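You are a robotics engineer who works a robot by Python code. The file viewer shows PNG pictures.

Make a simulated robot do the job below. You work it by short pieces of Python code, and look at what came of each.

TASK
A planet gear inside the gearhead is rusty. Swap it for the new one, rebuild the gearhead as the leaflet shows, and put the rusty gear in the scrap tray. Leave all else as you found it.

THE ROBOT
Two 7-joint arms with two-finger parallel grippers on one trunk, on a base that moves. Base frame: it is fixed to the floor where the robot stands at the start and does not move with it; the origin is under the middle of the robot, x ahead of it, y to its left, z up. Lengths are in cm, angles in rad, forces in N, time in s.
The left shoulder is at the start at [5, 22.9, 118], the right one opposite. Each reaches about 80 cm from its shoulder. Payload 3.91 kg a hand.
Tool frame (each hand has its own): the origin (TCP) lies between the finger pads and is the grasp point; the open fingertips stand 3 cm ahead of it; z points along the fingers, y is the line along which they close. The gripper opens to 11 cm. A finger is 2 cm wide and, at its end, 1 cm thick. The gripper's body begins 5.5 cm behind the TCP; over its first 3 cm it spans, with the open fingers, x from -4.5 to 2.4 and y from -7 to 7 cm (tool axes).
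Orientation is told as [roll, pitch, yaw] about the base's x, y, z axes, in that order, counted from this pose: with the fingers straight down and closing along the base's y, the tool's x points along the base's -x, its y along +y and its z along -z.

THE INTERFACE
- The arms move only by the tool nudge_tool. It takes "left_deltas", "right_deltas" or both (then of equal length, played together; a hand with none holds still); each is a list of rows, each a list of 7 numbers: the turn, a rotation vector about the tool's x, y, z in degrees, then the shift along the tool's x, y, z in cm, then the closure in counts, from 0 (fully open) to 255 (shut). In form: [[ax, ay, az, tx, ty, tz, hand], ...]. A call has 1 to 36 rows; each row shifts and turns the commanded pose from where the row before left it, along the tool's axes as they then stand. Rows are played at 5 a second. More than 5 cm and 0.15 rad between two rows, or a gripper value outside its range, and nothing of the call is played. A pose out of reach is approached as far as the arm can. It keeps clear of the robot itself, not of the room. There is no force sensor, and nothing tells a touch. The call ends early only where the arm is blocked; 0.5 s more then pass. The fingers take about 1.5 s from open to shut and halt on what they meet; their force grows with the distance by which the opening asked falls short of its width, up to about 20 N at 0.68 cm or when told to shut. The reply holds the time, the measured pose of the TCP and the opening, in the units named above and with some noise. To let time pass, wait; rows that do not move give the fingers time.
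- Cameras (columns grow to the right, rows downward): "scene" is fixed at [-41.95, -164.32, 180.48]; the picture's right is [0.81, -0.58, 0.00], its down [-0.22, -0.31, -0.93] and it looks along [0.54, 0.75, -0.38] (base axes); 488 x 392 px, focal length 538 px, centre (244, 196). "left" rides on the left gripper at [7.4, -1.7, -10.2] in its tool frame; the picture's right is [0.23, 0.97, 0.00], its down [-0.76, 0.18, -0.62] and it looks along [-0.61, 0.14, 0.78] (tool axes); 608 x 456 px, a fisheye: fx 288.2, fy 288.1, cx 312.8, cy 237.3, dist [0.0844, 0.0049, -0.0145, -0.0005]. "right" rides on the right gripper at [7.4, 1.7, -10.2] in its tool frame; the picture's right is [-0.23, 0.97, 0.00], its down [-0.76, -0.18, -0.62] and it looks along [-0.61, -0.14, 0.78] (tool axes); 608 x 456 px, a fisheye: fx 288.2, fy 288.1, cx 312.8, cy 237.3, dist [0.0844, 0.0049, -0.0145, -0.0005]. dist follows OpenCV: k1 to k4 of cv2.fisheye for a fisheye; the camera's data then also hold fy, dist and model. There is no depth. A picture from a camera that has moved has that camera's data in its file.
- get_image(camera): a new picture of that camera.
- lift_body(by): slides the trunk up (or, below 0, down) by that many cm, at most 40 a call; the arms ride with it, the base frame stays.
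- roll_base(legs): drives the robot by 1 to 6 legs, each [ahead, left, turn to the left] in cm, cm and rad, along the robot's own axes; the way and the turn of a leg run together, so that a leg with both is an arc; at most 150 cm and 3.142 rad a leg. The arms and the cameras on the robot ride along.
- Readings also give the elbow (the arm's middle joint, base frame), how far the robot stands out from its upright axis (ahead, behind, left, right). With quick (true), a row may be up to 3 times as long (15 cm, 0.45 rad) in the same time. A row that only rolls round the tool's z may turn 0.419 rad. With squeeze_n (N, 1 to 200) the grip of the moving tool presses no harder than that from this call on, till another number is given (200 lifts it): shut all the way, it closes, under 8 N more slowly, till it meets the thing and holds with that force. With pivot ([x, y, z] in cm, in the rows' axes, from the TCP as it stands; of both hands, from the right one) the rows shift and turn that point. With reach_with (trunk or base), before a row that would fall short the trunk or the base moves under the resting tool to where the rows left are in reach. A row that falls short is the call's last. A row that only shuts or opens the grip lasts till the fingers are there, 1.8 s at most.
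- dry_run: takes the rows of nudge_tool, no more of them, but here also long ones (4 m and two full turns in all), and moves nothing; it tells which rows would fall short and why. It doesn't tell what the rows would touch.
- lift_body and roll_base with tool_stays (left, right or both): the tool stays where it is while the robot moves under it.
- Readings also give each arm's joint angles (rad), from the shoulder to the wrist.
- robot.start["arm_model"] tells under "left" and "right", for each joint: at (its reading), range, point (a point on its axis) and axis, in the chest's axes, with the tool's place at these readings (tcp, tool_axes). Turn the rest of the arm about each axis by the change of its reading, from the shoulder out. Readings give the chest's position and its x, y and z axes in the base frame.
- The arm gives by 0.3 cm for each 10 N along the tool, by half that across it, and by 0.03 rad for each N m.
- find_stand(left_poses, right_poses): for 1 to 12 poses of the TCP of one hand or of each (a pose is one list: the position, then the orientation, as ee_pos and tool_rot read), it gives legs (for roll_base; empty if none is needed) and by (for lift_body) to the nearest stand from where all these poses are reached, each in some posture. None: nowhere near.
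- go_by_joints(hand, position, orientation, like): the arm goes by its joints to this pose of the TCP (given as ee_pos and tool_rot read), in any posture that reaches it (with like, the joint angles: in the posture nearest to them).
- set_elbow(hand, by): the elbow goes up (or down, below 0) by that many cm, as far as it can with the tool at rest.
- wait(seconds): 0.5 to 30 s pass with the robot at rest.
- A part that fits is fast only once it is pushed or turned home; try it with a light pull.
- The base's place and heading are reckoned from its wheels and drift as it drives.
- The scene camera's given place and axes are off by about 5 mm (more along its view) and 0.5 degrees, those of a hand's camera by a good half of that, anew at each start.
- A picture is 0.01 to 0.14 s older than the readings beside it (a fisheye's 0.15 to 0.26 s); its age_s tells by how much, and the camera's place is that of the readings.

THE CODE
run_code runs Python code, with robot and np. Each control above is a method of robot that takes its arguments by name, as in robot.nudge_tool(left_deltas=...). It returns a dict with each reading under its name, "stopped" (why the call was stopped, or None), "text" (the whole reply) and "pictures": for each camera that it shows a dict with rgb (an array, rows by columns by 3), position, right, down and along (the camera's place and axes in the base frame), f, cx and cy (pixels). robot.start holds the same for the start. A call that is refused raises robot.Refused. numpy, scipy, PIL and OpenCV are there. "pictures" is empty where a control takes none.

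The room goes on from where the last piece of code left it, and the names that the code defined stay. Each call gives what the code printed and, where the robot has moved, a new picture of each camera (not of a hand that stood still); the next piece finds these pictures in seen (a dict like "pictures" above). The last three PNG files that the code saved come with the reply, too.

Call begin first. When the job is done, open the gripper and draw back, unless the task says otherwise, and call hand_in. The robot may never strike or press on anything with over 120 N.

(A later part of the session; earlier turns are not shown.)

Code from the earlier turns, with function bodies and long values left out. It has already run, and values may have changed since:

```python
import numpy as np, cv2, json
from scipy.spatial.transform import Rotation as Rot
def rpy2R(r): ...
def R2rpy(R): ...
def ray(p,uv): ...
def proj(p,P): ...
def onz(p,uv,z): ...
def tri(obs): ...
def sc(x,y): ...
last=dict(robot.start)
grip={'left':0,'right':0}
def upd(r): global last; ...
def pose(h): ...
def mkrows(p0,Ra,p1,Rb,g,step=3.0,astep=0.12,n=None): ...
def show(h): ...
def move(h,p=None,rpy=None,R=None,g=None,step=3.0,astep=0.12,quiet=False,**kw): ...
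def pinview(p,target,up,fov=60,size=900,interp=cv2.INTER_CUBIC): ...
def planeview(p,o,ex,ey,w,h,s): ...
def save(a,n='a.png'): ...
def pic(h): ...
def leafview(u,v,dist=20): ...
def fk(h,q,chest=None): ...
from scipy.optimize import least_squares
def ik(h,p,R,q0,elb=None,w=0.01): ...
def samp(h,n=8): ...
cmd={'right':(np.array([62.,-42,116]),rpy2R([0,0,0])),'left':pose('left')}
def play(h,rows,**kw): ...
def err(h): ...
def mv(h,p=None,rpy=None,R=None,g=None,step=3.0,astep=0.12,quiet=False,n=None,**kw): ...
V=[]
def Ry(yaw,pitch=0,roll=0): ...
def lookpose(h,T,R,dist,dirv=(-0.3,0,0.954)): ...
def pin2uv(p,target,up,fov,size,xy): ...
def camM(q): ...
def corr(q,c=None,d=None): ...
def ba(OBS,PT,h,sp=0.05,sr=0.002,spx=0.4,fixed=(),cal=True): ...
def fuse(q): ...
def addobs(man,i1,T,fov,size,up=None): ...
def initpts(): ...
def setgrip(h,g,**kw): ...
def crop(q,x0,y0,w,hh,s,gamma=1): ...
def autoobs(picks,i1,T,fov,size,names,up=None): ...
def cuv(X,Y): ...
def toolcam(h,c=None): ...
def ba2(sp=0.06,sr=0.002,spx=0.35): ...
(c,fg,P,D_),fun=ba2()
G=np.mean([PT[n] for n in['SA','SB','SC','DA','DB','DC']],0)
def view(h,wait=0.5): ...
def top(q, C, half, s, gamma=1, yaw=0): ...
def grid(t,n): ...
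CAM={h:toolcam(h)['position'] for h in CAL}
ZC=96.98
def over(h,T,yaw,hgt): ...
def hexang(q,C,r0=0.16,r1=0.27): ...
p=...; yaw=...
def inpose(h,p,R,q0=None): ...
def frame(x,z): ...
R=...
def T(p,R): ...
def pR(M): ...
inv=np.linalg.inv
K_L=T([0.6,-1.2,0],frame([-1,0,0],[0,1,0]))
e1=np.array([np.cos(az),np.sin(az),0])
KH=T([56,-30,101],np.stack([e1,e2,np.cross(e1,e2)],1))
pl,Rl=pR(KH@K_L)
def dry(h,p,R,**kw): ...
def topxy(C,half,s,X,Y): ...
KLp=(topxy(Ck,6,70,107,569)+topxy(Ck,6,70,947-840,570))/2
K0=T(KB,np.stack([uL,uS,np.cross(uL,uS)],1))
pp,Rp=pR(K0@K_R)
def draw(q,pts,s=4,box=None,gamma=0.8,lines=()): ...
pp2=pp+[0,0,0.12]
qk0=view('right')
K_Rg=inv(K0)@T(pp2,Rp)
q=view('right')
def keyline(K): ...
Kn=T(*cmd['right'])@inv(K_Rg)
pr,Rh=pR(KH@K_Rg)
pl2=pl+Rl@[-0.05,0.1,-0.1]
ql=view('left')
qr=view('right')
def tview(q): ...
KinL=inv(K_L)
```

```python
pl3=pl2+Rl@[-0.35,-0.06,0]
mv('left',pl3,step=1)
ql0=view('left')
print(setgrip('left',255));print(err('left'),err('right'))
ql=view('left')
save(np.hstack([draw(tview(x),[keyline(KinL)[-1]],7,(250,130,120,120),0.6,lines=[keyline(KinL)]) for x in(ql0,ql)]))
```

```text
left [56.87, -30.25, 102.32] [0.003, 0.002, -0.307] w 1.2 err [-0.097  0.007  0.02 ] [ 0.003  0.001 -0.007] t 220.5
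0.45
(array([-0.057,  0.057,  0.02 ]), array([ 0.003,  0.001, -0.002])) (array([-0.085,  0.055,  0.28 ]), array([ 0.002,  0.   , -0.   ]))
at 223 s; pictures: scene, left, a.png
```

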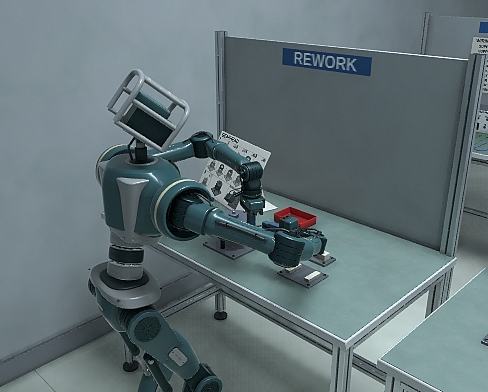

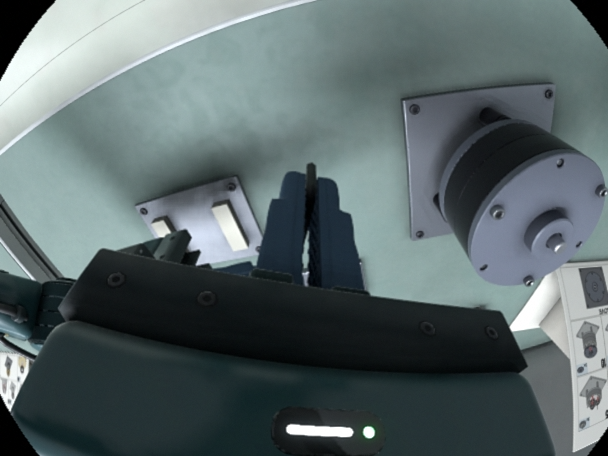

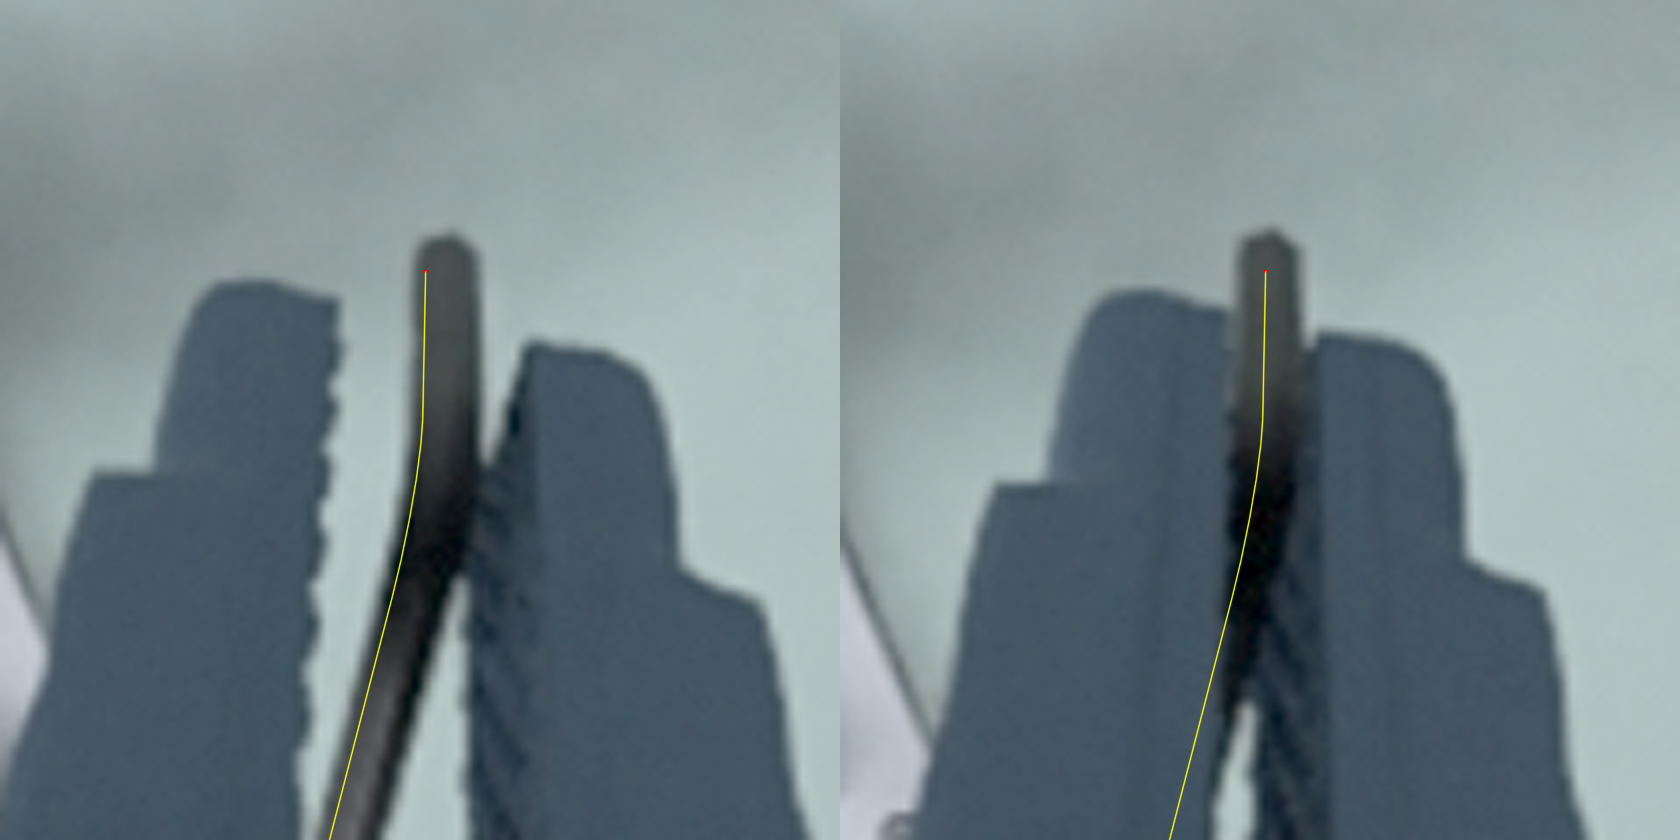

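```python
HO=dict(left=(cmd['left'][0].copy(),cmd['left'][1].copy()),right=(cmd['right'][0].copy(),cmd['right'][1].copy()))
setgrip('right',200)
mv('right',pr-Rh[:,2]*5,step=1.5,quiet=True)
setgrip('right',0)
# side view: right camera square to the key's plane
Tl=T(*cmd['left']);mid=(Tl@[-1.5,0,2.5,1])[:3]
ny=Rl[:,1]
a=0.25;zt=np.cos(a)*ny+np.sin(a)*np.array([e1[0],e1[1],0])
Rs=frame(np.cross(zt,[0,0,1]),zt)
ps=mid-ny*18.5-Rs@CAM['right'];print(ps,inpose('right',ps,Rs,last['right_joint angles']))
mv('right',ps,R=Rs,step=2)
qr=view('right');ql=view('left')
Tl=T(*pose('left'));
def sideview(q,Tl,x0=-10,x1=3,z0=-2,z1=6,s=120,gamma=0.6):
    a=planeview(q,(Tl@[x1,0,z0,1])[:3],-Tl[:3,0],Tl[:3,2],x1-x0,z1-z0,s);return (255*(a/255.)**gamma).astype(np.uint8)
save(sideview(qr,Tl))
```

```text
[ 52.111 -35.29  101.752] (array([ 1.123,  1.645, -1.918,  2.417,  0.77 ,  0.526, -1.424]), np.float64(2.5046861139784196e-05), array([ 25.785, -71.029, 117.677]))
right [52.09, -35.36, 101.57] [-1.555, -0.014, 2.582] w 10.9 err [-0.021 -0.07  -0.182] [-0.006  0.02  -0.009] t 228.7
at 230 s; pictures: scene, right, a.png
```

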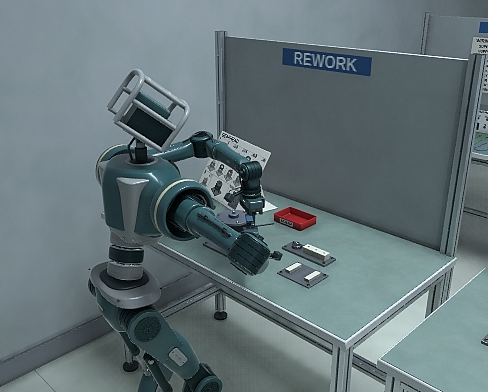

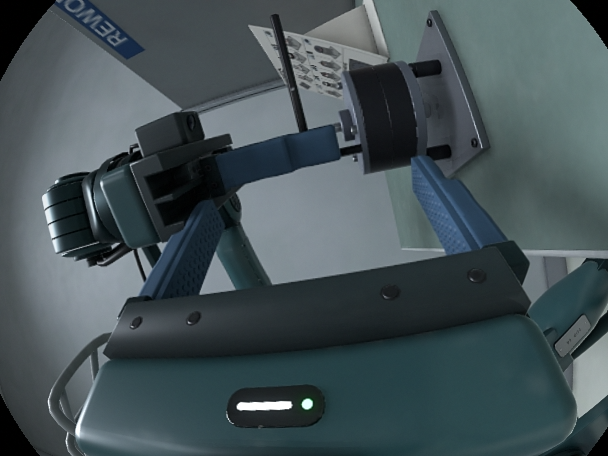

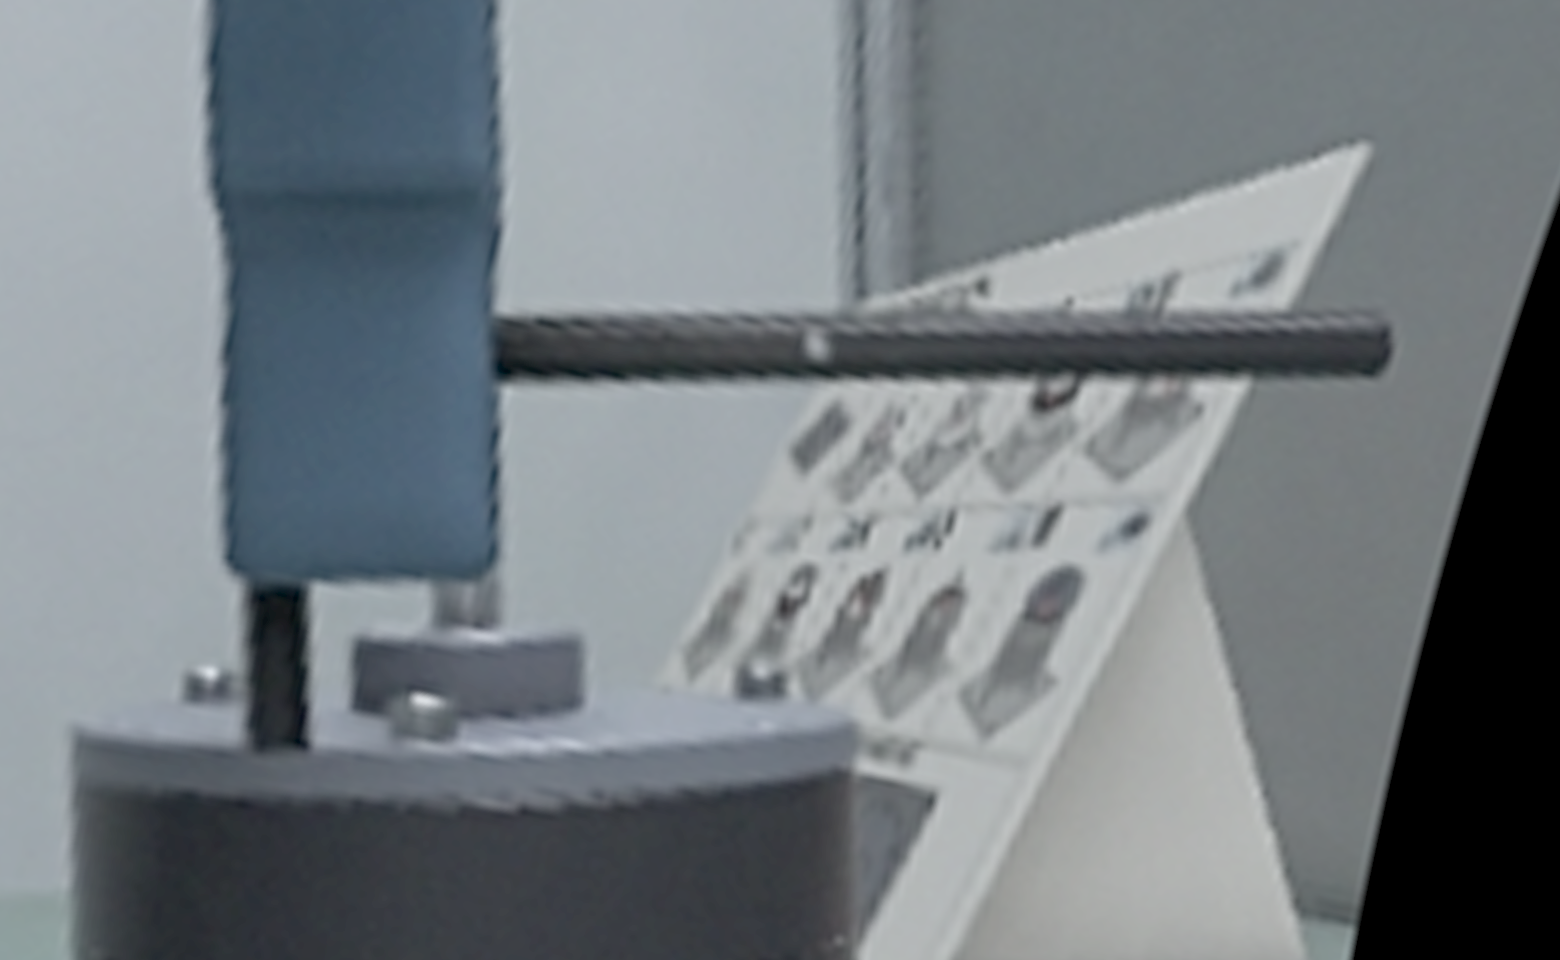

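```python
tc=toolcam('left');uv=np.array([250+430.5/7-.5,130+229.5/7-.5]);print('near corner',onz(tc,uv,4.33))
def sample(q,P,gray=False):
    uv=proj(q,P).astype(np.float32);sh=uv.shape[:-1];uv=uv.reshape(-1,sh[-1],2) if len(sh)>1 else uv[None]
    if '_f' not in q: q['_f']=q['rgb'].astype(np.float32)
    I=cv2.remap(q['_f'],uv[...,0],uv[...,1],cv2.INTER_CUBIC,borderValue=0).reshape(*sh,3)
    return I.mean(-1) if gray else I
def polar(q,C,r0,r1,nr=60,na=360):
    a=np.linspace(0,2*np.pi,na,endpoint=False);rs=np.linspace(r0,r1,nr)
    P=np.array(C)+np.stack([rs[:,None]*np.cos(a),rs[:,None]*np.sin(a),0*rs[:,None]*a],-1)
    return sample(q,P)
Gc=np.array([G[0],G[1],ZC])
rows=[]
for v in (7,11,13,15,25,28,30,33,35):
    q=corr(V[v],None,D_[v]);rows.append(np.clip(polar(q,Gc,6.0,7.0,100,1440),0,255).astype(np.uint8))
save(np.vstack(rows),'a.png')
save(grid([top(corr(V[v],None,D_[v]),[G[0],G[1],98.3],2.6,100) for v in (7,11,15,25,28,30)],3),'b.png')
```

```text
near corner [ 1.034 -0.059  4.33 ]
at 230 s; pictures: a.png, b.png
```

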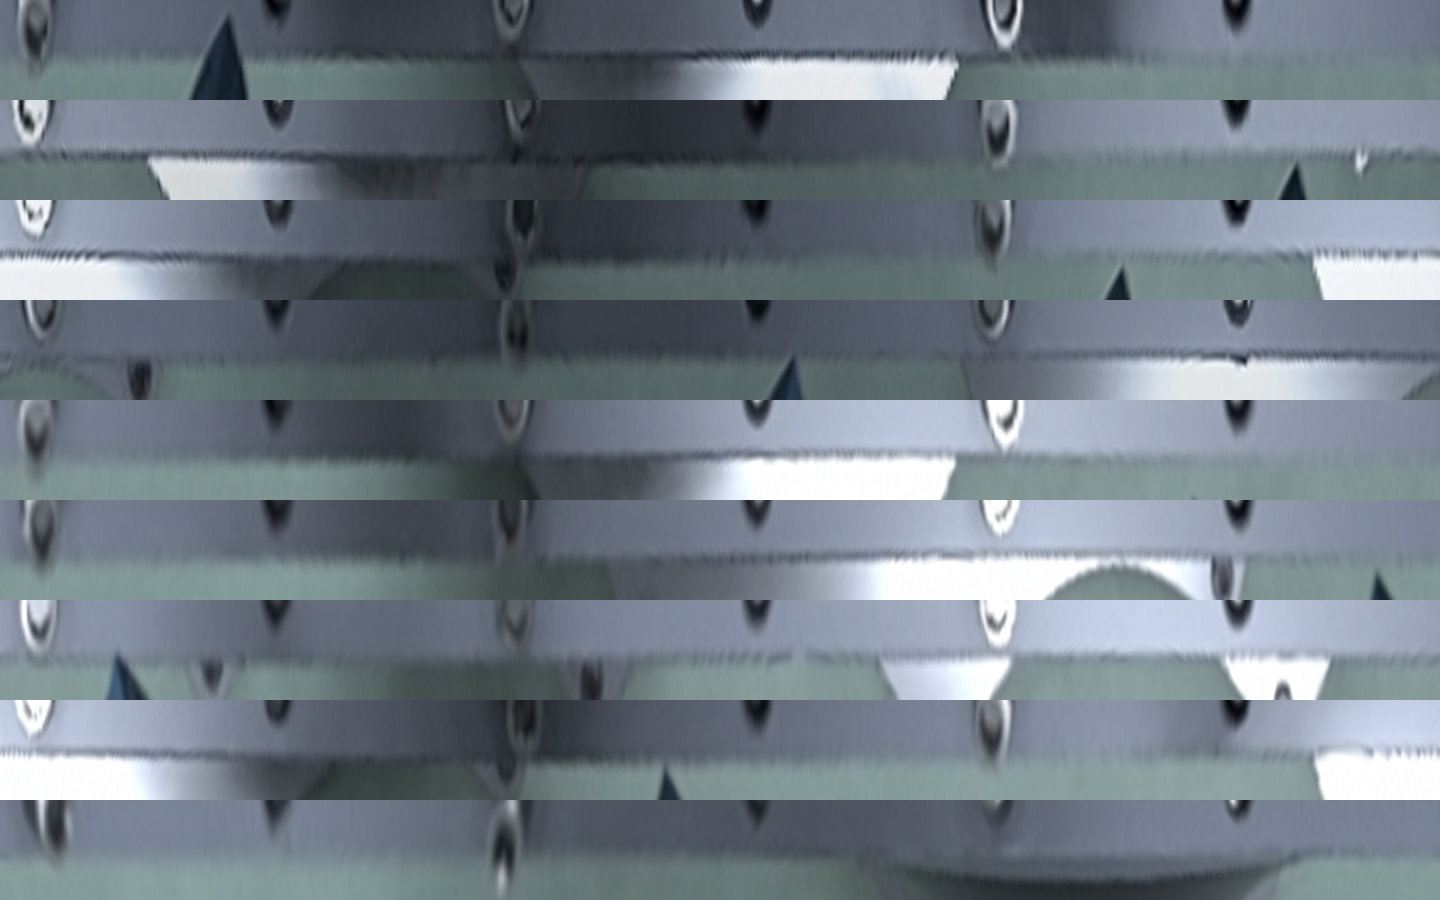

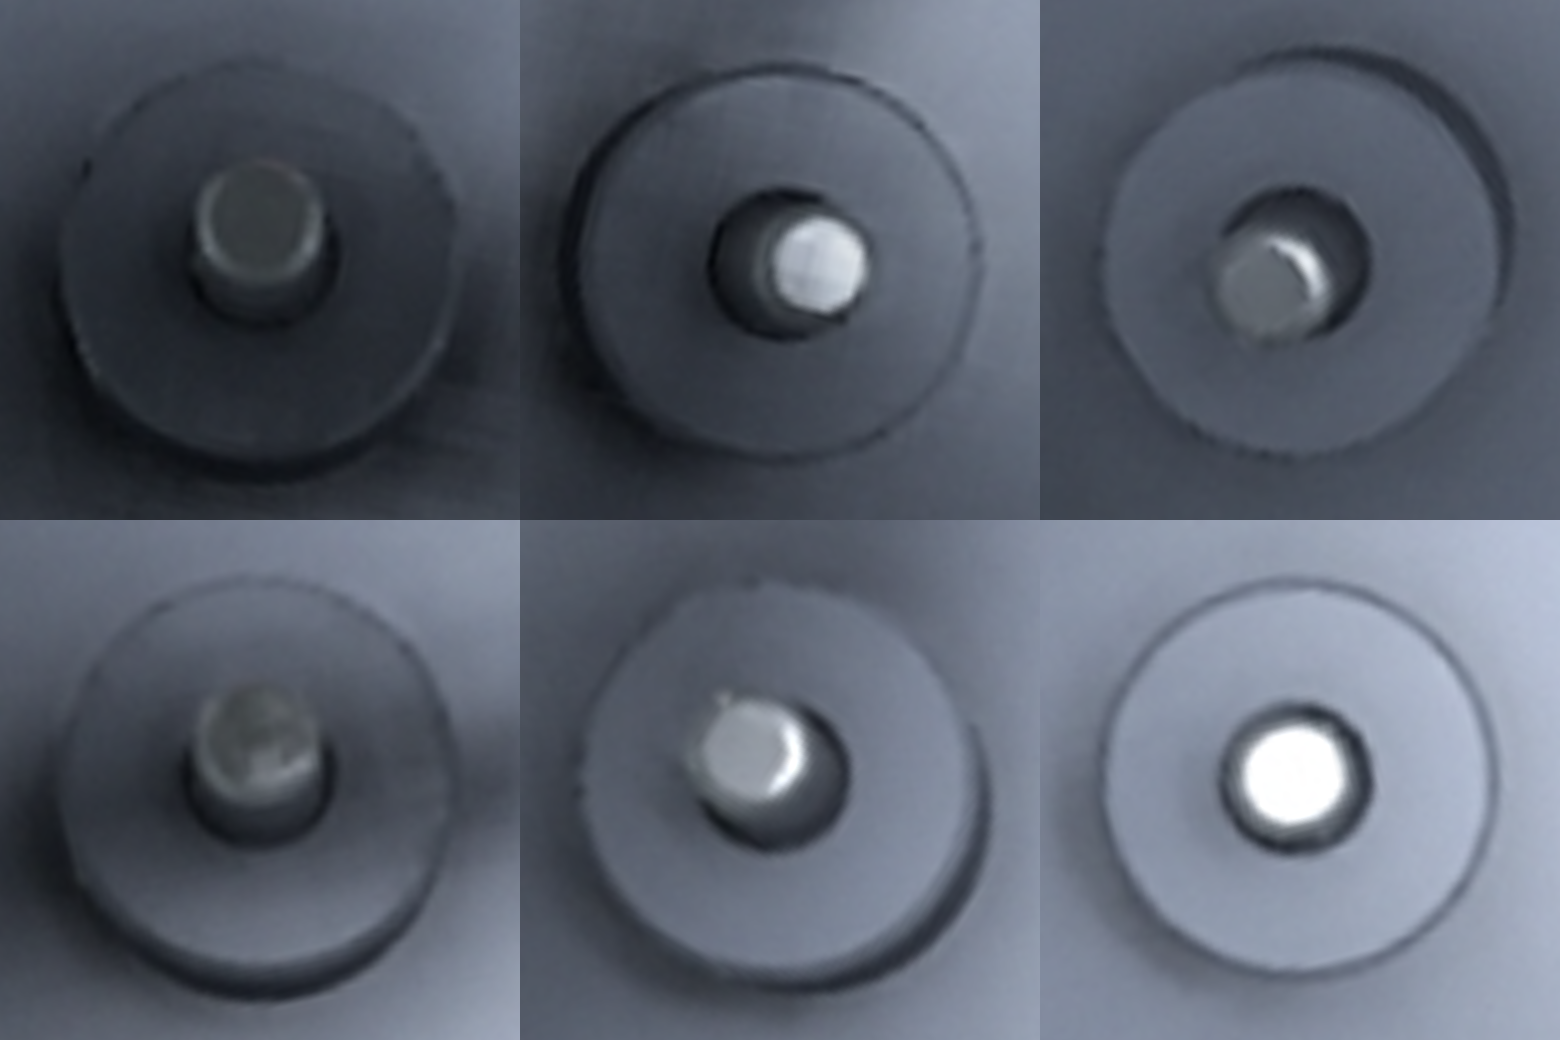

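```python
TIP=np.array([0.77,-0.04,4.33])
def circ(C,r,n=48,a0=0,a1=2*np.pi):
    a=np.linspace(a0,a1,n);return np.array(C)+r*np.stack([np.cos(a),np.sin(a),0*a],-1)
def fmask(q,uv,grow=5):
    # True where the own fingers or the gripper's body hide the pixel
    m=np.zeros((456,608),np.uint8);tc=toolcam(q['h']);w=q['w']/2
    for s in(-1,1):
        for z0,z1,t in((0.3,3.0,1.1),(-5.5,0.3,2.0)):
            P=np.array([[x,s*y,z] for x in(-1.05,1.05) for y in(w,w+t) for z in np.linspace(z0,z1,5)])
            cv2.fillConvexPoly(m,cv2.convexHull(np.round(proj(tc,P)).astype(np.int32)),1)
    poly={'left':[(40,290),(85,230),(300,278),(505,300),(560,380),(608,456),(0,456)],'right':[(0,456),(100,350),(122,292),(320,270),(518,236),(535,300),(608,400),(608,456)]}[q['h']]
    cv2.fillPoly(m,[np.array(poly,np.int32)],1)
    m[:2]=1;m[:,:2]=1;m[:,-2:]=1
    m=cv2.dilate(m,np.ones((2*grow+1,2*grow+1),np.uint8))
    u=np.round(uv).astype(int);out=(u[...,0]<0)|(u[...,0]>607)|(u[...,1]<0)|(u[...,1]>455)
    return out|(m[np.clip(u[...,1],0,455),np.clip(u[...,0],0,607)]>0)
def edges(q,C,r,n,win,sign=0,a0=0,a1=2*np.pi,minc=1.5):
    a=np.linspace(a0,a1,n,endpoint=False);ds=np.linspace(-win,win,25);N=np.stack([np.cos(a),np.sin(a),0*a],-1);Tn=np.stack([-N[:,1],N[:,0],0*a],-1)
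    I=np.mean([sample(q,np.array(C)+(r+ds)[:,None,None]*N+t*Tn) for t in(-0.04,0,0.04)],0)
    g=np.gradient(I,axis=0)/(ds[1]-ds[0])*0.05
    g=np.linalg.norm(g,axis=-1)/1.73 if sign==0 else np.maximum(sign*g.mean(-1),0)
    k=np.clip(g.argmax(0),1,23);j=np.arange(n);y0,y1,y2=g[k-1,j],g[k,j],g[k+1,j]
    d=ds[k]+np.clip(0.5*(y0-y2)/(y0-2*y1+y2-1e-9),-1,1)*(ds[1]-ds[0])
    uv=proj(q,np.array(C)+(r+d)[:,None]*N);ok=(y1>minc)&(k>1)&(k<23)&~fmask(q,uv)
    return uv[ok]
def shift(q,d,c):
    Rd=Rot.from_rotvec(d[3:]).as_matrix();o=dict(q);o.update(position=c+Rd@(q['position']-c)+d[:3],right=Rd@q['right'],down=Rd@q['down'],along=Rd@q['along']);return o
def tcp_of(q):
    tc=toolcam(q['h']);R=camM(q)@camM(tc).T;return q['position']-R@tc['position'],R
def locate(q,model,wins=(0.25,0.12,0.1),sp=0.12,sr=0.003,verbose=False):
    c=tcp_of(q)[0];d=np.zeros(6)
    for win in wins:
        qq=shift(q,d,c);E=[(np.array(C),r,edges(qq,C,r,n,min(win,r*0.6),sg),w) for C,r,n,sg,w in model]
        def f(d):
            qq=shift(q,d,c);out=[]
            for C,r,uv,w in E:
                if len(uv): out.append((np.linalg.norm(onz(qq,uv,C[2])[:,:2]-C[:2],axis=1)-r)/w)
            return np.r_[np.concatenate(out),d[:3]/sp,d[3:]/sr]
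        s=least_squares(f,d,loss='cauchy',x_scale=[.1]*3+[.003]*3);d=s.x
    if verbose: print('locate',d[:3],d[3:]*1e3,[len(e[2]) for e in E],'med',np.median(np.abs(s.fun[:-6])))
    return shift(q,d,c)
ANG=np.radians(9.2)
def bolt(k,z): a=ANG+k*np.pi/3;return np.array([G[0]+5.86*np.cos(a),G[1]+5.86*np.sin(a),z])
SCR={'SC':bolt(0,97.48),'SB':bolt(2,97.48),'SA':bolt(4,97.48)}
COVER=[(Gc,6.57,120,0,0.04)]+[(bolt(k,ZC),0.32,16,1,0.04) for k in(1,3,5)]
for v in (7,11,13,15,25,28,30,33):
    q=locate(corr(V[v]),COVER,verbose=True);print('    BA ',D_[v][:3],D_[v][3:]*1e3,[round(float(np.mean(np.linalg.norm(onz(q,edges(q,C,r,n,0.12,sg),C[2])[:,:2]-C[:2],axis=1))),3) for C,r,n,sg,w in COVER])
def sidepose(Tg,az,dist,el=0.0,a=0.2):
    d=np.array([np.cos(az)*np.cos(el),np.sin(az)*np.cos(el),-np.sin(el)]);x=np.cross(d,[0,0,1]);x/=np.linalg.norm(x)
    zt=np.cos(a)*d+np.sin(a)*x;R=frame(x,zt);return np.array(Tg)-d*dist-R@CAM['right'],R
def tippose(P,yaw):
    R=Ry(yaw);return np.array(P)-R@TIP,R
mv('left',cmd['left'][0]+[0,0,6],quiet=True)
yaw=np.radians(13)
p,R=tippose(SCR['SA']+[0,0,5],yaw);mv('left',p,R=R,quiet=True)
setgrip('right',255)
p,R=sidepose(SCR['SA'],np.radians(100),19,0.05);print(inpose('right',p,R,last['right_joint angles']));mv('right',p,R=R,step=2)
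p,R=tippose(SCR['SA']+[0,0,0.5],yaw);mv('left',p,R=R,step=1.5)
ql=locate(view('left'),COVER,verbose=True);qr=view('right')
pt,Rt=tcp_of(ql);tip=pt+Rt@TIP;print('tip-screw',tip-SCR['SA'])
def hexl(C,r,a0): return circ(C,r,7,a0,a0+2*np.pi)
def zoom(q,C,hw=30,s=12,gamma=0.7,lines=(),pts=()):
    u=proj(q,C);return draw(q,list(pts),s,(max(int(u[0])-hw,0),max(int(u[1])-hw,0),2*hw,2*hw),gamma,lines)
S_=SCR['SA']
save(np.hstack([zoom(ql,S_,lines=[circ(S_,0.47),hexl(tip,0.27,yaw)]),zoom(qr,S_,lines=[circ(S_,0.47),hexl(tip,0.27,yaw)])]))
```

```text
Traceback (most recent call last):
  File "code36", line 48, in <module>
    q=locate(corr(V[v]),COVER,verbose=True);print('    BA ',D_[v][:3],D_[v][3:]*1e3,[round(float(np.mean(np.linalg.norm(onz(q,edges(q,C,r,n,0.12,sg),C[2])[:,:2]-C[:2],axis=1))),3) for C,r,n,sg,w in COVER])
  File "code36", line 34, in locate
    qq=shift(q,d,c);E=[(np.array(C),r,edges(qq,C,r,n,min(win,r*0.6),sg),w) for C,r,n,sg,w in model]
                                      ~~~~~^^^^^^^^^^^^^^^^^^^^^^^^^^^^
  File "code36", line 25, in edges
    uv=proj(q,np.array(C)+(r+d)[:,None]*N);ok=(y1>minc)&(k>1)&(k<23)&~fmask(q,uv)
                                                                      ~~~~~^^^^^^
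  File "code36", line 7, in fmask
    m=np.zeros((456,608),np.uint8);tc=toolcam(q['h']);w=q['w']/2
                                                        ~^^^^^
KeyError: 'w'
at 230 s; pictures: none, as the robot has not moved
```

```python
for q in V: q.setdefault('w',11.0)
for v in (7,11,13,15,25,28,30,33):
    q=locate(corr(V[v]),COVER,verbose=True);print('    BA ',D_[v][:3],D_[v][3:]*1e3,[round(float(np.mean(np.linalg.norm(onz(q,edges(q,C,r,n,0.12,sg),C[2])[:,:2]-C[:2],axis=1))),3) for C,r,n,sg,w in COVER])
def sidepose(Tg,az,dist,el=0.0,a=0.2):
    d=np.array([np.cos(az)*np.cos(el),np.sin(az)*np.cos(el),-np.sin(el)]);x=np.cross(d,[0,0,1]);x/=np.linalg.norm(x)
    zt=np.cos(a)*d+np.sin(a)*x;R=frame(x,zt);return np.array(Tg)-d*dist-R@CAM['right'],R
def tippose(P,yaw):
    R=Ry(yaw);return np.array(P)-R@TIP,R
def hexl(C,r,a0): return circ(C,r,7,a0,a0+2*np.pi)
def zoom(q,C,hw=30,s=12,gamma=0.7,lines=(),pts=()):
    u=proj(q,C);return draw(q,list(pts),s,(max(int(u[0])-hw,0),max(int(u[1])-hw,0),2*hw,2*hw),gamma,lines)
mv('left',cmd['left'][0]+[0,0,6],quiet=True)
yaw=np.radians(13)
p,R=tippose(SCR['SA']+[0,0,5],yaw);mv('left',p,R=R,quiet=True)
setgrip('right',255)
p,R=sidepose(SCR['SA'],np.radians(100),19,0.05);print(inpose('right',p,R,last['right_joint angles']));mv('right',p,R=R,step=2)
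p,R=tippose(SCR['SA']+[0,0,0.5],yaw);mv('left',p,R=R,step=1.5)
ql=locate(view('left'),COVER,verbose=True);qr=view('right')
pt,Rt=tcp_of(ql);tip=pt+Rt@TIP;print('tip-screw',tip-SCR['SA'])
S_=SCR['SA']
save(np.hstack([zoom(ql,S_,lines=[circ(S_,0.47),hexl(tip,0.27,yaw)]),zoom(qr,S_,lines=[circ(S_,0.47),hexl(tip,0.27,yaw)])]))
```

```text
locate [ 0.046  0.067 -0.067] [-0.382 -0.05  -0.987] [107, 14, 10, 13] med 0.6087630099954167
    BA  [ 0.017  0.059 -0.02 ] [ 0.805  0.157 -0.454] [6.566, 0.344, 0.395, 0.375]
locate [0.053 0.034 0.03 ] [-0.521 -0.835 -5.412] [112, 8, 14, 11] med 0.5561619946132509
    BA  [-0.009  0.047  0.05 ] [ 1.31  -0.238 -1.419] [6.569, 0.364, 0.369, 0.379]
locate [-0.239  0.066 -0.051] [ -1.585 -20.459   1.527] [112, 14, 12, 12] med 0.5579797998525149
    BA  [-0.04   0.054 -0.007] [ 2.852 -0.136  0.431] [6.569, 0.368, 0.366, 0.368]
locate [ 0.072  0.025 -0.12 ] [-0.288 10.358  2.363] [106, 15, 11, 13] med 0.4163187225069545
    BA  [ 0.002 -0.004  0.03 ] [-0.128 -0.303 -1.727] [6.564, 0.34, 0.348, 0.357]
locate [ 0.085  0.227 -0.034] [-25.265   1.612  -9.591] [111, 14, 10, 11] med 0.5015009057993347
    BA  [ 0.06  -0.012  0.035] [-0.001  0.025  1.114] [6.572, 0.363, 0.364, 0.365]
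locate [-0.01   0.107 -0.062] [-2.036  0.26   0.54 ] [108, 13, 14, 16] med 0.595466040386279
    BA  [-0.003  0.067  0.03 ] [0.746 0.111 1.916] [6.57, 0.373, 0.362, 0.376]
locate [-0.004  0.005 -0.036] [-1.145 -0.188  0.47 ] [104, 14, 14, 14] med 0.7858570724267433
    BA  [ 0.005  0.026 -0.013] [ 0.371 -1.365  0.723] [6.576, 0.364, 0.359, 0.377]
locate [ 0.025 -0.011 -0.109] [-1.201 -0.739 -0.595] [113, 14, 12, 16] med 0.6047132678587364
    BA  [ 0.006 -0.011 -0.031] [-0.744 -0.366  0.834] [6.567, 0.371, 0.349, 0.371]
(array([ 1.437,  1.087, -2.048,  2.08 ,  0.331,  0.605, -0.839]), np.float64(9.694904473924772e-06), array([ 42.159, -66.597, 115.133]))
right [56.35, -24.88, 99.87] [-1.519, 0.009, 3.112] w 0.0 err [0.066 0.158 0.091] [-0.003  0.001 -0.004] t 236.1
left [60.81, -17.07, 102.21] [0.001, -0.003, 0.224] w 0.45 err [-0.199  0.063 -0.1  ] [ 0.002 -0.003 -0.003] t 237.0
locate [0.087 0.219 0.059] [-21.302   2.359   0.373] [69, 12, 6, 0] med 0.49775146879409427
tip-screw [-0.05   0.179  0.565]
at 238 s; pictures: scene, right, left, a.png
```

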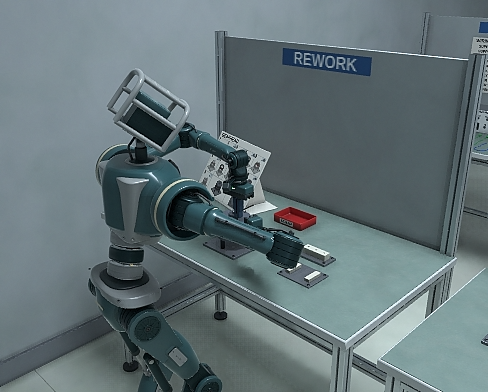

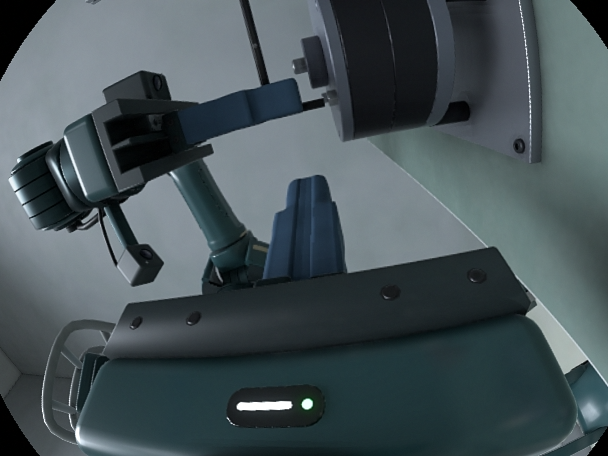

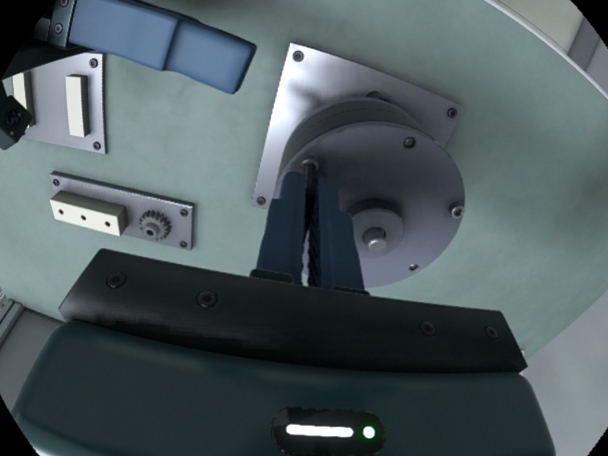

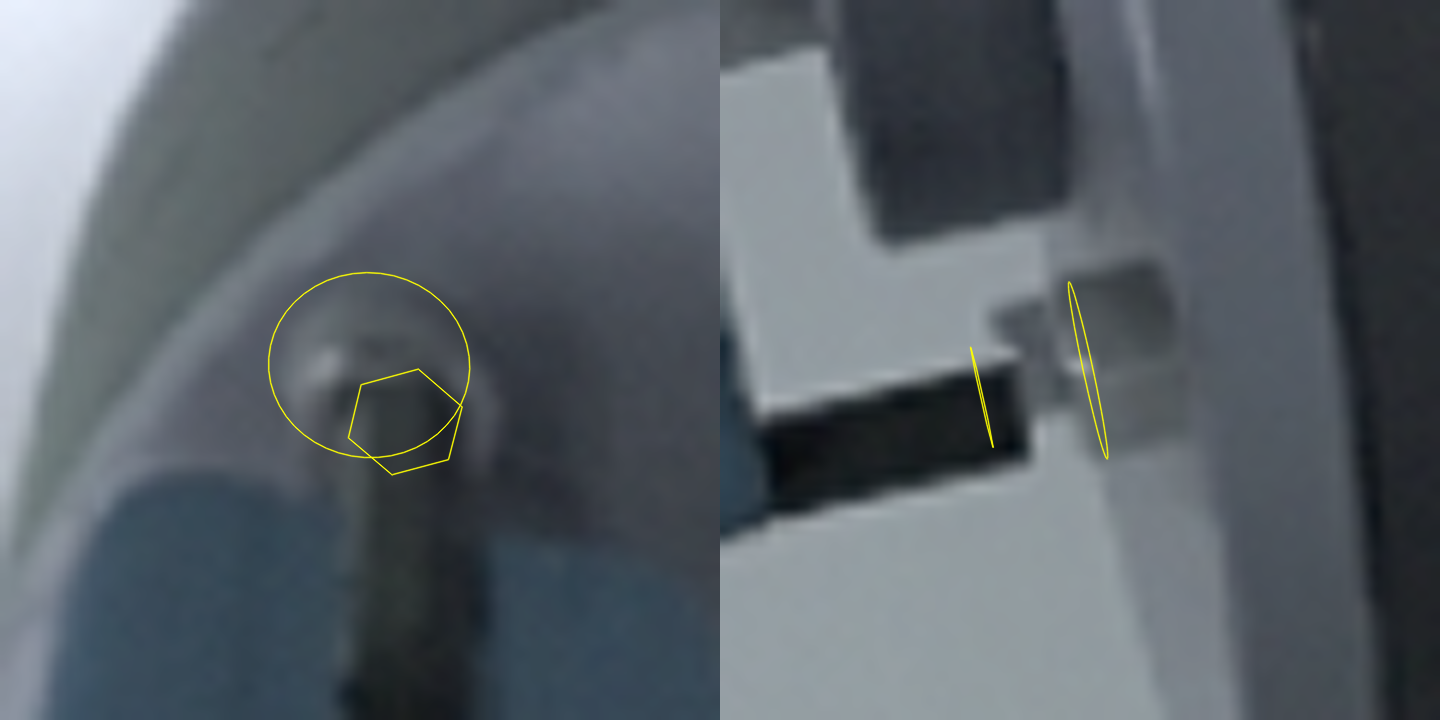

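```python
def edges(q,C,r,n,win,sign=0,a0=0,a1=2*np.pi,minc=1.5,wall=0):
    a=np.linspace(a0,a1,n,endpoint=False);ds=np.linspace(-win,win,25);N=np.stack([np.cos(a),np.sin(a),0*a],-1);Tn=np.stack([-N[:,1],N[:,0],0*a],-1)
    I=np.mean([sample(q,np.array(C)+(r+ds)[:,None,None]*N+t*Tn) for t in(-0.04,0,0.04)],0)
    g=np.gradient(I,axis=0)/(ds[1]-ds[0])*0.05
    g=np.linalg.norm(g,axis=-1)/1.73 if sign==0 else np.maximum(sign*g.mean(-1),0)
    k=np.clip(g.argmax(0),1,23);j=np.arange(n);y0,y1,y2=g[k-1,j],g[k,j],g[k+1,j]
    d=ds[k]+np.clip(0.5*(y0-y2)/(y0-2*y1+y2-1e-9),-1,1)*(ds[1]-ds[0])
    P=np.array(C)+(r+d)[:,None]*N
    uv=proj(q,P);ok=(y1>minc)&(k>1)&(k<23)&~fmask(q,uv)
    if wall: ok&=wall*((q['position']-P)*N).sum(1)<0.3
    return uv[ok]
def locate(q,model,wins=(0.25,0.12,0.1),sp=0.12,sr=0.0025,verbose=False):
    c=tcp_of(q)[0];d=np.zeros(6)
    for win in wins:
        qq=shift(q,d,c);E=[(np.array(C),r,edges(qq,C,r,n,min(win,r*0.6),sg,wall=wl),w) for C,r,n,sg,w,wl in model]
        def f(d):
            qq=shift(q,d,c);out=[]
            for C,r,uv,w in E:
                if len(uv): out.append((np.linalg.norm(onz(qq,uv,C[2])[:,:2]-C[:2],axis=1)-r)/w)
            e=np.concatenate(out);e=np.sign(e)*np.sqrt(np.log1p(e**2))*0.5
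            return np.r_[e,d[:3]/sp,d[3:]/sr]
        s=least_squares(f,d,x_scale=[.1]*3+[.003]*3);d=s.x
    if verbose: print('locate',d[:3],d[3:]*1e3,[len(e[2]) for e in E],'med',round(float(np.median(np.abs(s.fun[:-6]))),2))
    return shift(q,d,c)
COVER=[(Gc,6.57,120,0,0.03,1)]+[(bolt(k,ZC),0.365,20,1,0.03,0) for k in(1,3,5)]
for v in (7,11,13,15,25,28,30,33):
    q=locate(corr(V[v]),COVER,verbose=True);print('    BA ',D_[v][:3],D_[v][3:]*1e3)
def view(h,wait=0.5,n=3):
    if wait: upd(robot.wait(seconds=wait))
    qs=[pic(h) for i in range(n)];q=qs[-1];F=np.mean([x['rgb'].astype(np.float32) for x in qs],0)
    q['_f']=F;q['rgb']=np.round(F).astype(np.uint8)
    q['pose']=pose(h);q['cmd']=cmd[h];q['q']=last[h+'_joint angles'];q['h']=h;q['w']=last[h+'_gripper_width']
    q=fuse(q);q['fused']=True;V.append(q);return corr(q)
def rect(q,C,ex,ey,hx,hy,s,tick=0.1,lines=(),stretch=True,gamma=0.8):
    # picture of the plane through C, centred on C, with ticks along the edges
    u,v=np.meshgrid((np.arange(int(2*hx*s))-hx*s)/s,(np.arange(int(2*hy*s))-hy*s)/s)
    a=sample(q,np.array(C)+u[...,None]*np.array(ex)+v[...,None]*np.array(ey))
    lo,hi=np.percentile(a,[0.5,99.5]) if stretch else (0,255)
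    a=np.ascontiguousarray((255*np.clip((a-lo)/(hi-lo+1e-6),0,1)**gamma).astype(np.uint8))
    n=np.cross(ex,ey)
    for l in lines:
        d=np.array(l)-q['position'];P=q['position']+d*((np.array(C)-q['position'])@n/(d@n))[:,None]-C
        uv=np.stack([(P@ex+hx)*s,(P@ey+hy)*s],-1);cv2.polylines(a,[np.round(uv*8).astype(np.int32)],False,(255,255,0),1,cv2.LINE_AA,3)
    H,W=a.shape[:2]
    for (x,y,dx,dy) in((W//2,0,0,12),(W//2,H-13,0,12),(0,H//2,12,0),(W-13,H//2,12,0)): cv2.line(a,(x,y),(x+dx,y+dy),(255,0,0),1)
    return a
def side(q,C,hx=1.0,hy=1.0,s=300,**kw):
    d=np.array(C)-q['position'];d[2]=0;d/=np.linalg.norm(d);ex=np.cross(d,[0,0,1]);return rect(q,C,ex,np.array([0,0,-1.]),hx,hy,s,**kw),ex
def keyviews(S_,name='a.png',model=None):
    global ql,qr,tip,exs
    ql=locate(view('left'),COVER if model is None else model,verbose=True);qr=view('right',0)
    pt,Rt=tcp_of(ql);tip=pt+Rt@TIP;yw=R2rpy(Rt)[2];print('tip-screw by left',tip-S_,'tool',Rt.T@(tip-S_),'err',*err('left'),'w',last['left_gripper_width'])
    a=rect(ql,S_,Rt[:,1]*[1,1,0],-Rt[:,0]*[1,1,0],1,1,300,lines=[circ(S_,0.47),hexl(tip,0.26,yw)])
    b,exs=side(qr,S_);print('side ex',exs)
    save(np.hstack([a,b]),name)
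keyviews(SCR['SA'])
```

```text
locate [ 0.046  0.07  -0.067] [ 0.033 -0.247  0.035] [109, 20, 17, 20] med 0.33
    BA  [ 0.017  0.059 -0.02 ] [ 0.805  0.157 -0.454]
locate [0.05  0.023 0.025] [-0.099 -0.593 -1.265] [110, 16, 19, 18] med 0.35
    BA  [-0.009  0.047  0.05 ] [ 1.31  -0.238 -1.419]
locate [-0.04   0.043 -0.043] [-0.232 -0.635  1.183] [112, 20, 20, 20] med 0.39
    BA  [-0.04   0.054 -0.007] [ 2.852 -0.136  0.431]
locate [-0.027  0.011 -0.067] [-0.171  0.424 -0.443] [107, 20, 20, 18] med 0.31
    BA  [ 0.002 -0.004  0.03 ] [-0.128 -0.303 -1.727]
locate [ 0.058 -0.017  0.   ] [-1.668  0.25   0.548] [112, 20, 20, 19] med 0.39
    BA  [ 0.06  -0.012  0.035] [-0.001  0.025  1.114]
locate [ 0.011  0.087 -0.063] [-0.221  0.693 -0.074] [109, 18, 20, 20] med 0.33
    BA  [-0.003  0.067  0.03 ] [0.746 0.111 1.916]
locate [ 0.008  0.018 -0.015] [-0.533 -0.249  0.326] [106, 20, 20, 20] med 0.37
    BA  [ 0.005  0.026 -0.013] [ 0.371 -1.365  0.723]
locate [ 0.018 -0.022 -0.089] [-0.179 -1.062  0.819] [115, 20, 20, 20] med 0.34
    BA  [ 0.006 -0.011 -0.031] [-0.744 -0.366  0.834]
locate [-0.009 -0.012 -0.042] [-0.34   0.022 -0.897] [37, 14, 20, 0] med 0.23
tip-screw by left [-0.13   0.042  0.462] tool [ 0.117  0.071 -0.462] err [-0.209  0.083 -0.06 ] [ 0.002 -0.003 -0.003] w 0.45
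side ex [ 0.985  0.175 -0.   ]
at 239 s; pictures: scene, a.png
```

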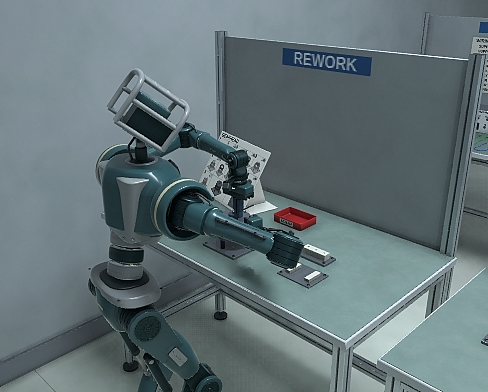

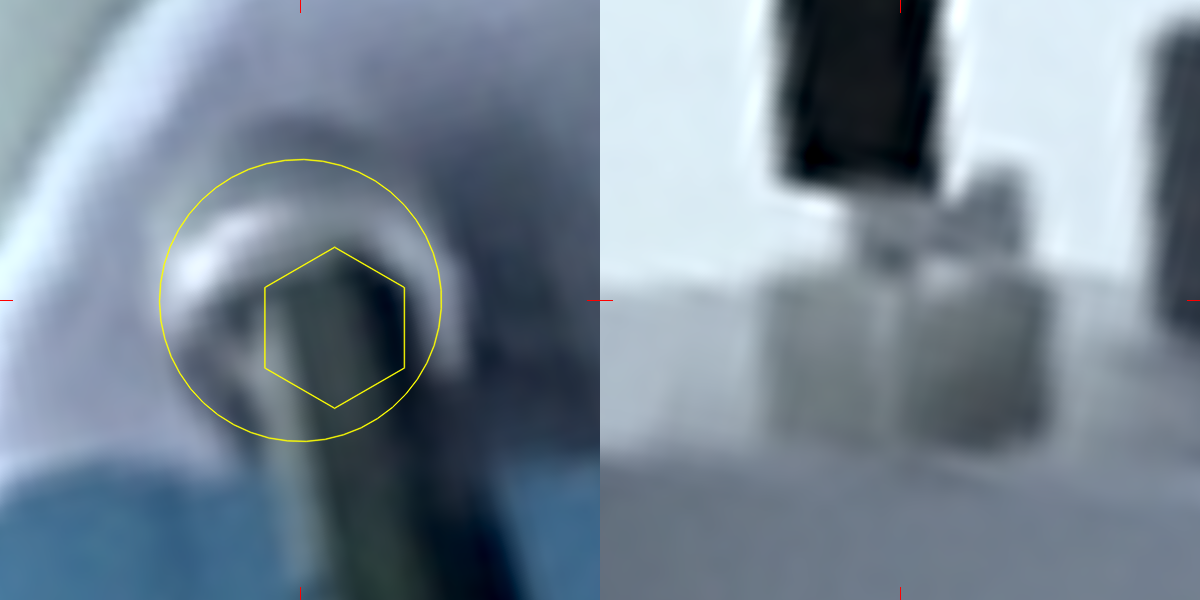

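```python
for n in SCR: SCR[n][2]=97.58
TIP=np.array([0.78,-0.05,4.37])
def rel(h,d,step=0.5,**kw): return mv(h,cmd[h][0]+np.array(d),step=step,**kw)
rel('left',[0.155,0,-0.15])
keyviews(SCR['SA'])
```

```text
left [60.98, -17.08, 102.12] [0.001, -0.003, 0.224] w 0.45 err [-0.184  0.053 -0.04 ] [ 0.002 -0.003 -0.003] t 239.1
locate [ 0.018  0.029 -0.063] [-0.173 -0.146 -0.147] [41, 13, 20, 0] med 0.28
tip-screw by left [0.066 0.067 0.163] tool [-0.08   0.05  -0.163] err [-0.184  0.053 -0.05 ] [ 0.002 -0.003 -0.003] w 0.45
side ex [ 0.985  0.175 -0.   ]
at 240 s; pictures: scene, a.png
```

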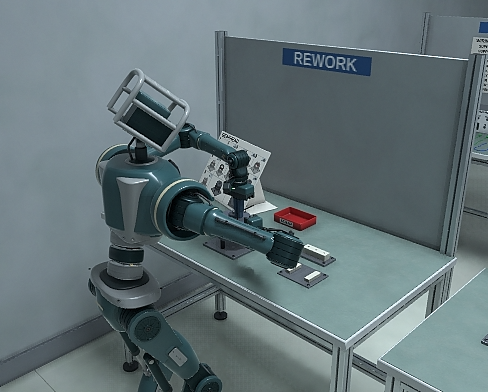

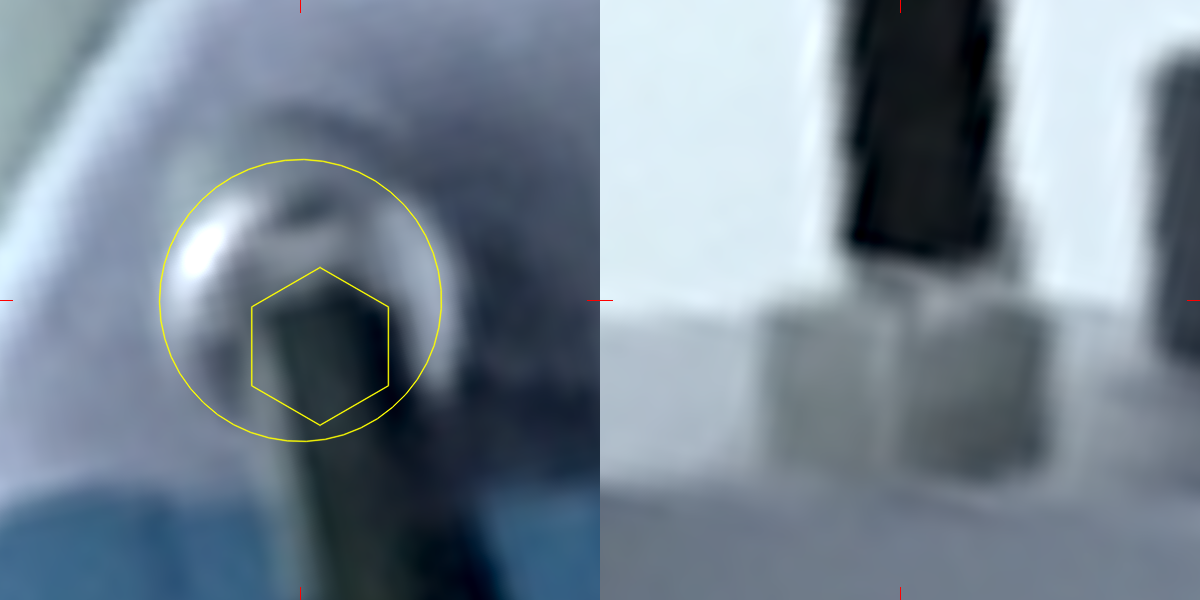

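```python
rel('left',[-0.04,-0.025,0]);rel('left',[0,0,-0.42],step=0.1)
keyviews(SCR['SA'])
```

```text
left [60.98, -17.08, 102.11] [0.001, -0.003, 0.224] w 0.45 err [-0.144  0.078 -0.05 ] [ 0.002 -0.003 -0.003] t 239.9
left [61.04, -17.19, 101.56] [0.001, -0.003, 0.224] w 0.45 err [-0.084 -0.032 -0.18 ] [ 0.002 -0.003 -0.003] t 241.2
locate [-0.029  0.023 -0.02 ] [ 0.077 -0.441 -0.077] [38, 13, 20, 0] med 0.28
tip-screw by left [ 0.012 -0.002 -0.289] tool [-0.011 -0.004  0.289] err [-0.084 -0.032 -0.17 ] [ 0.002 -0.003 -0.003] w 0.45
side ex [ 0.985  0.175 -0.   ]
at 242 s; pictures: scene, left, a.png
```

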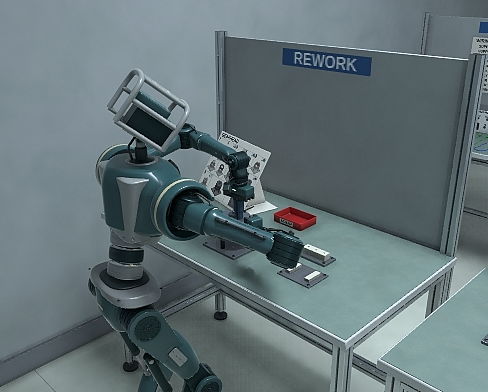

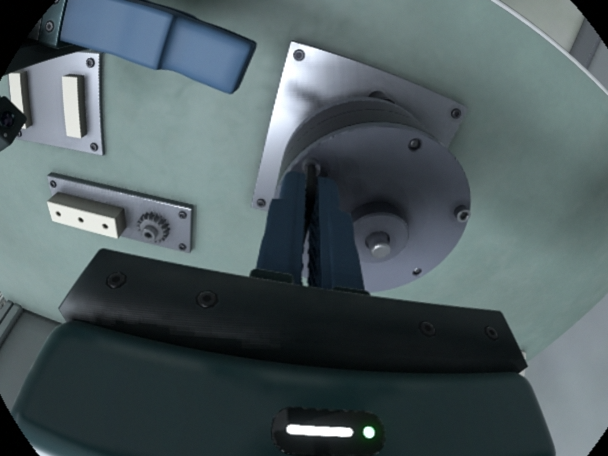

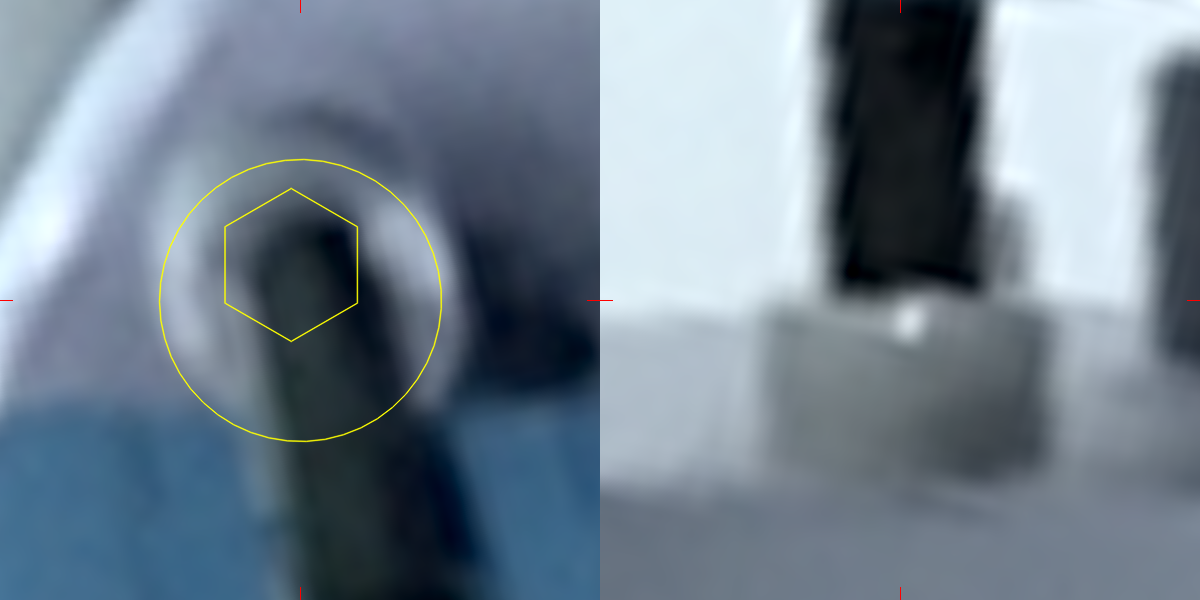

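```python
def turn(h,dyaw,piv,dz=0,astep=0.06,quiet=False,**kw):
    p,R=cmd[h];C=p+R@piv;n=max(1,int(np.ceil(abs(dyaw)/astep)));rows=[]
    for i in range(1,n+1):
        R1=Rot.from_euler('z',dyaw*i/n).as_matrix()@cmd[h][1];p1=C+[0,0,dz*i/n]-R1@piv
        rows+=mkrows(p,R,p1,R1,grip[h],n=1);p,R=p1,R1
    r,ok=play(h,rows,**kw);cmd[h]=(p,R)
    e=err(h)
    if not quiet or not ok: print('yaw %.3f'%R2rpy(R)[2],'err',e[0],e[1]*1e3,'w',last[h+'_gripper_width'],'q7',last[h+'_joint angles'][6])
    return ok
rel('left',[0,0,-0.1])
def sidewide(C): 
    q=view('right',0.5,2);return side(q,np.array(C)+[0,0,1.5],3.0,2.5,100,stretch=False,gamma=0.6)[0]
tl=[sidewide(SCR['SA'])]
for i in range(5):
    turn('left',0.1,TIP,astep=0.03);tl.append(sidewide(SCR['SA']))
    if abs(err('left')[1][2])>0.04 or last['left_gripper_width']>0.6: break
save(grid(tl,3),'b.png')
keyviews(SCR['SA'])
```

```text
left [61.04, -17.19, 101.58] [0.001, -0.003, 0.224] w 0.45 err [-0.084 -0.032 -0.06 ] [ 0.002 -0.003 -0.003] t 242.0
yaw 0.327 err [-0.057 -0.026  0.05 ] [-0.961  2.842 -1.893] w 0.45 q7 -1.33
yaw 0.427 err [-0.054 -0.136  0.06 ] [ 0.594  3.556 -8.896] w 0.45 q7 -1.239
yaw 0.527 err [-0.074  0.007  0.   ] [-0.233 -3.598 -6.896] w 0.45 q7 -1.129
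yaw 0.627 err [-0.047 -0.006  0.   ] [ 7.206  0.263 -4.881] w 0.45 q7 -1.028
yaw 0.727 err [-0.124  0.006  0.06 ] [ 2.909  1.241 -3.891] w 0.45 q7 -0.927
locate [ 0.056  0.033 -0.003] [-0.196 -0.031 -0.747] [37, 0, 20, 7] med 0.23
tip-screw by left [ 0.046  0.026 -0.309] tool [-0.051 -0.012  0.309] err [-0.124  0.016  0.06 ] [ 0.003  0.001 -0.004] w 0.45
side ex [ 0.985  0.175 -0.   ]
at 251 s; pictures: scene, left, b.png, a.png
```

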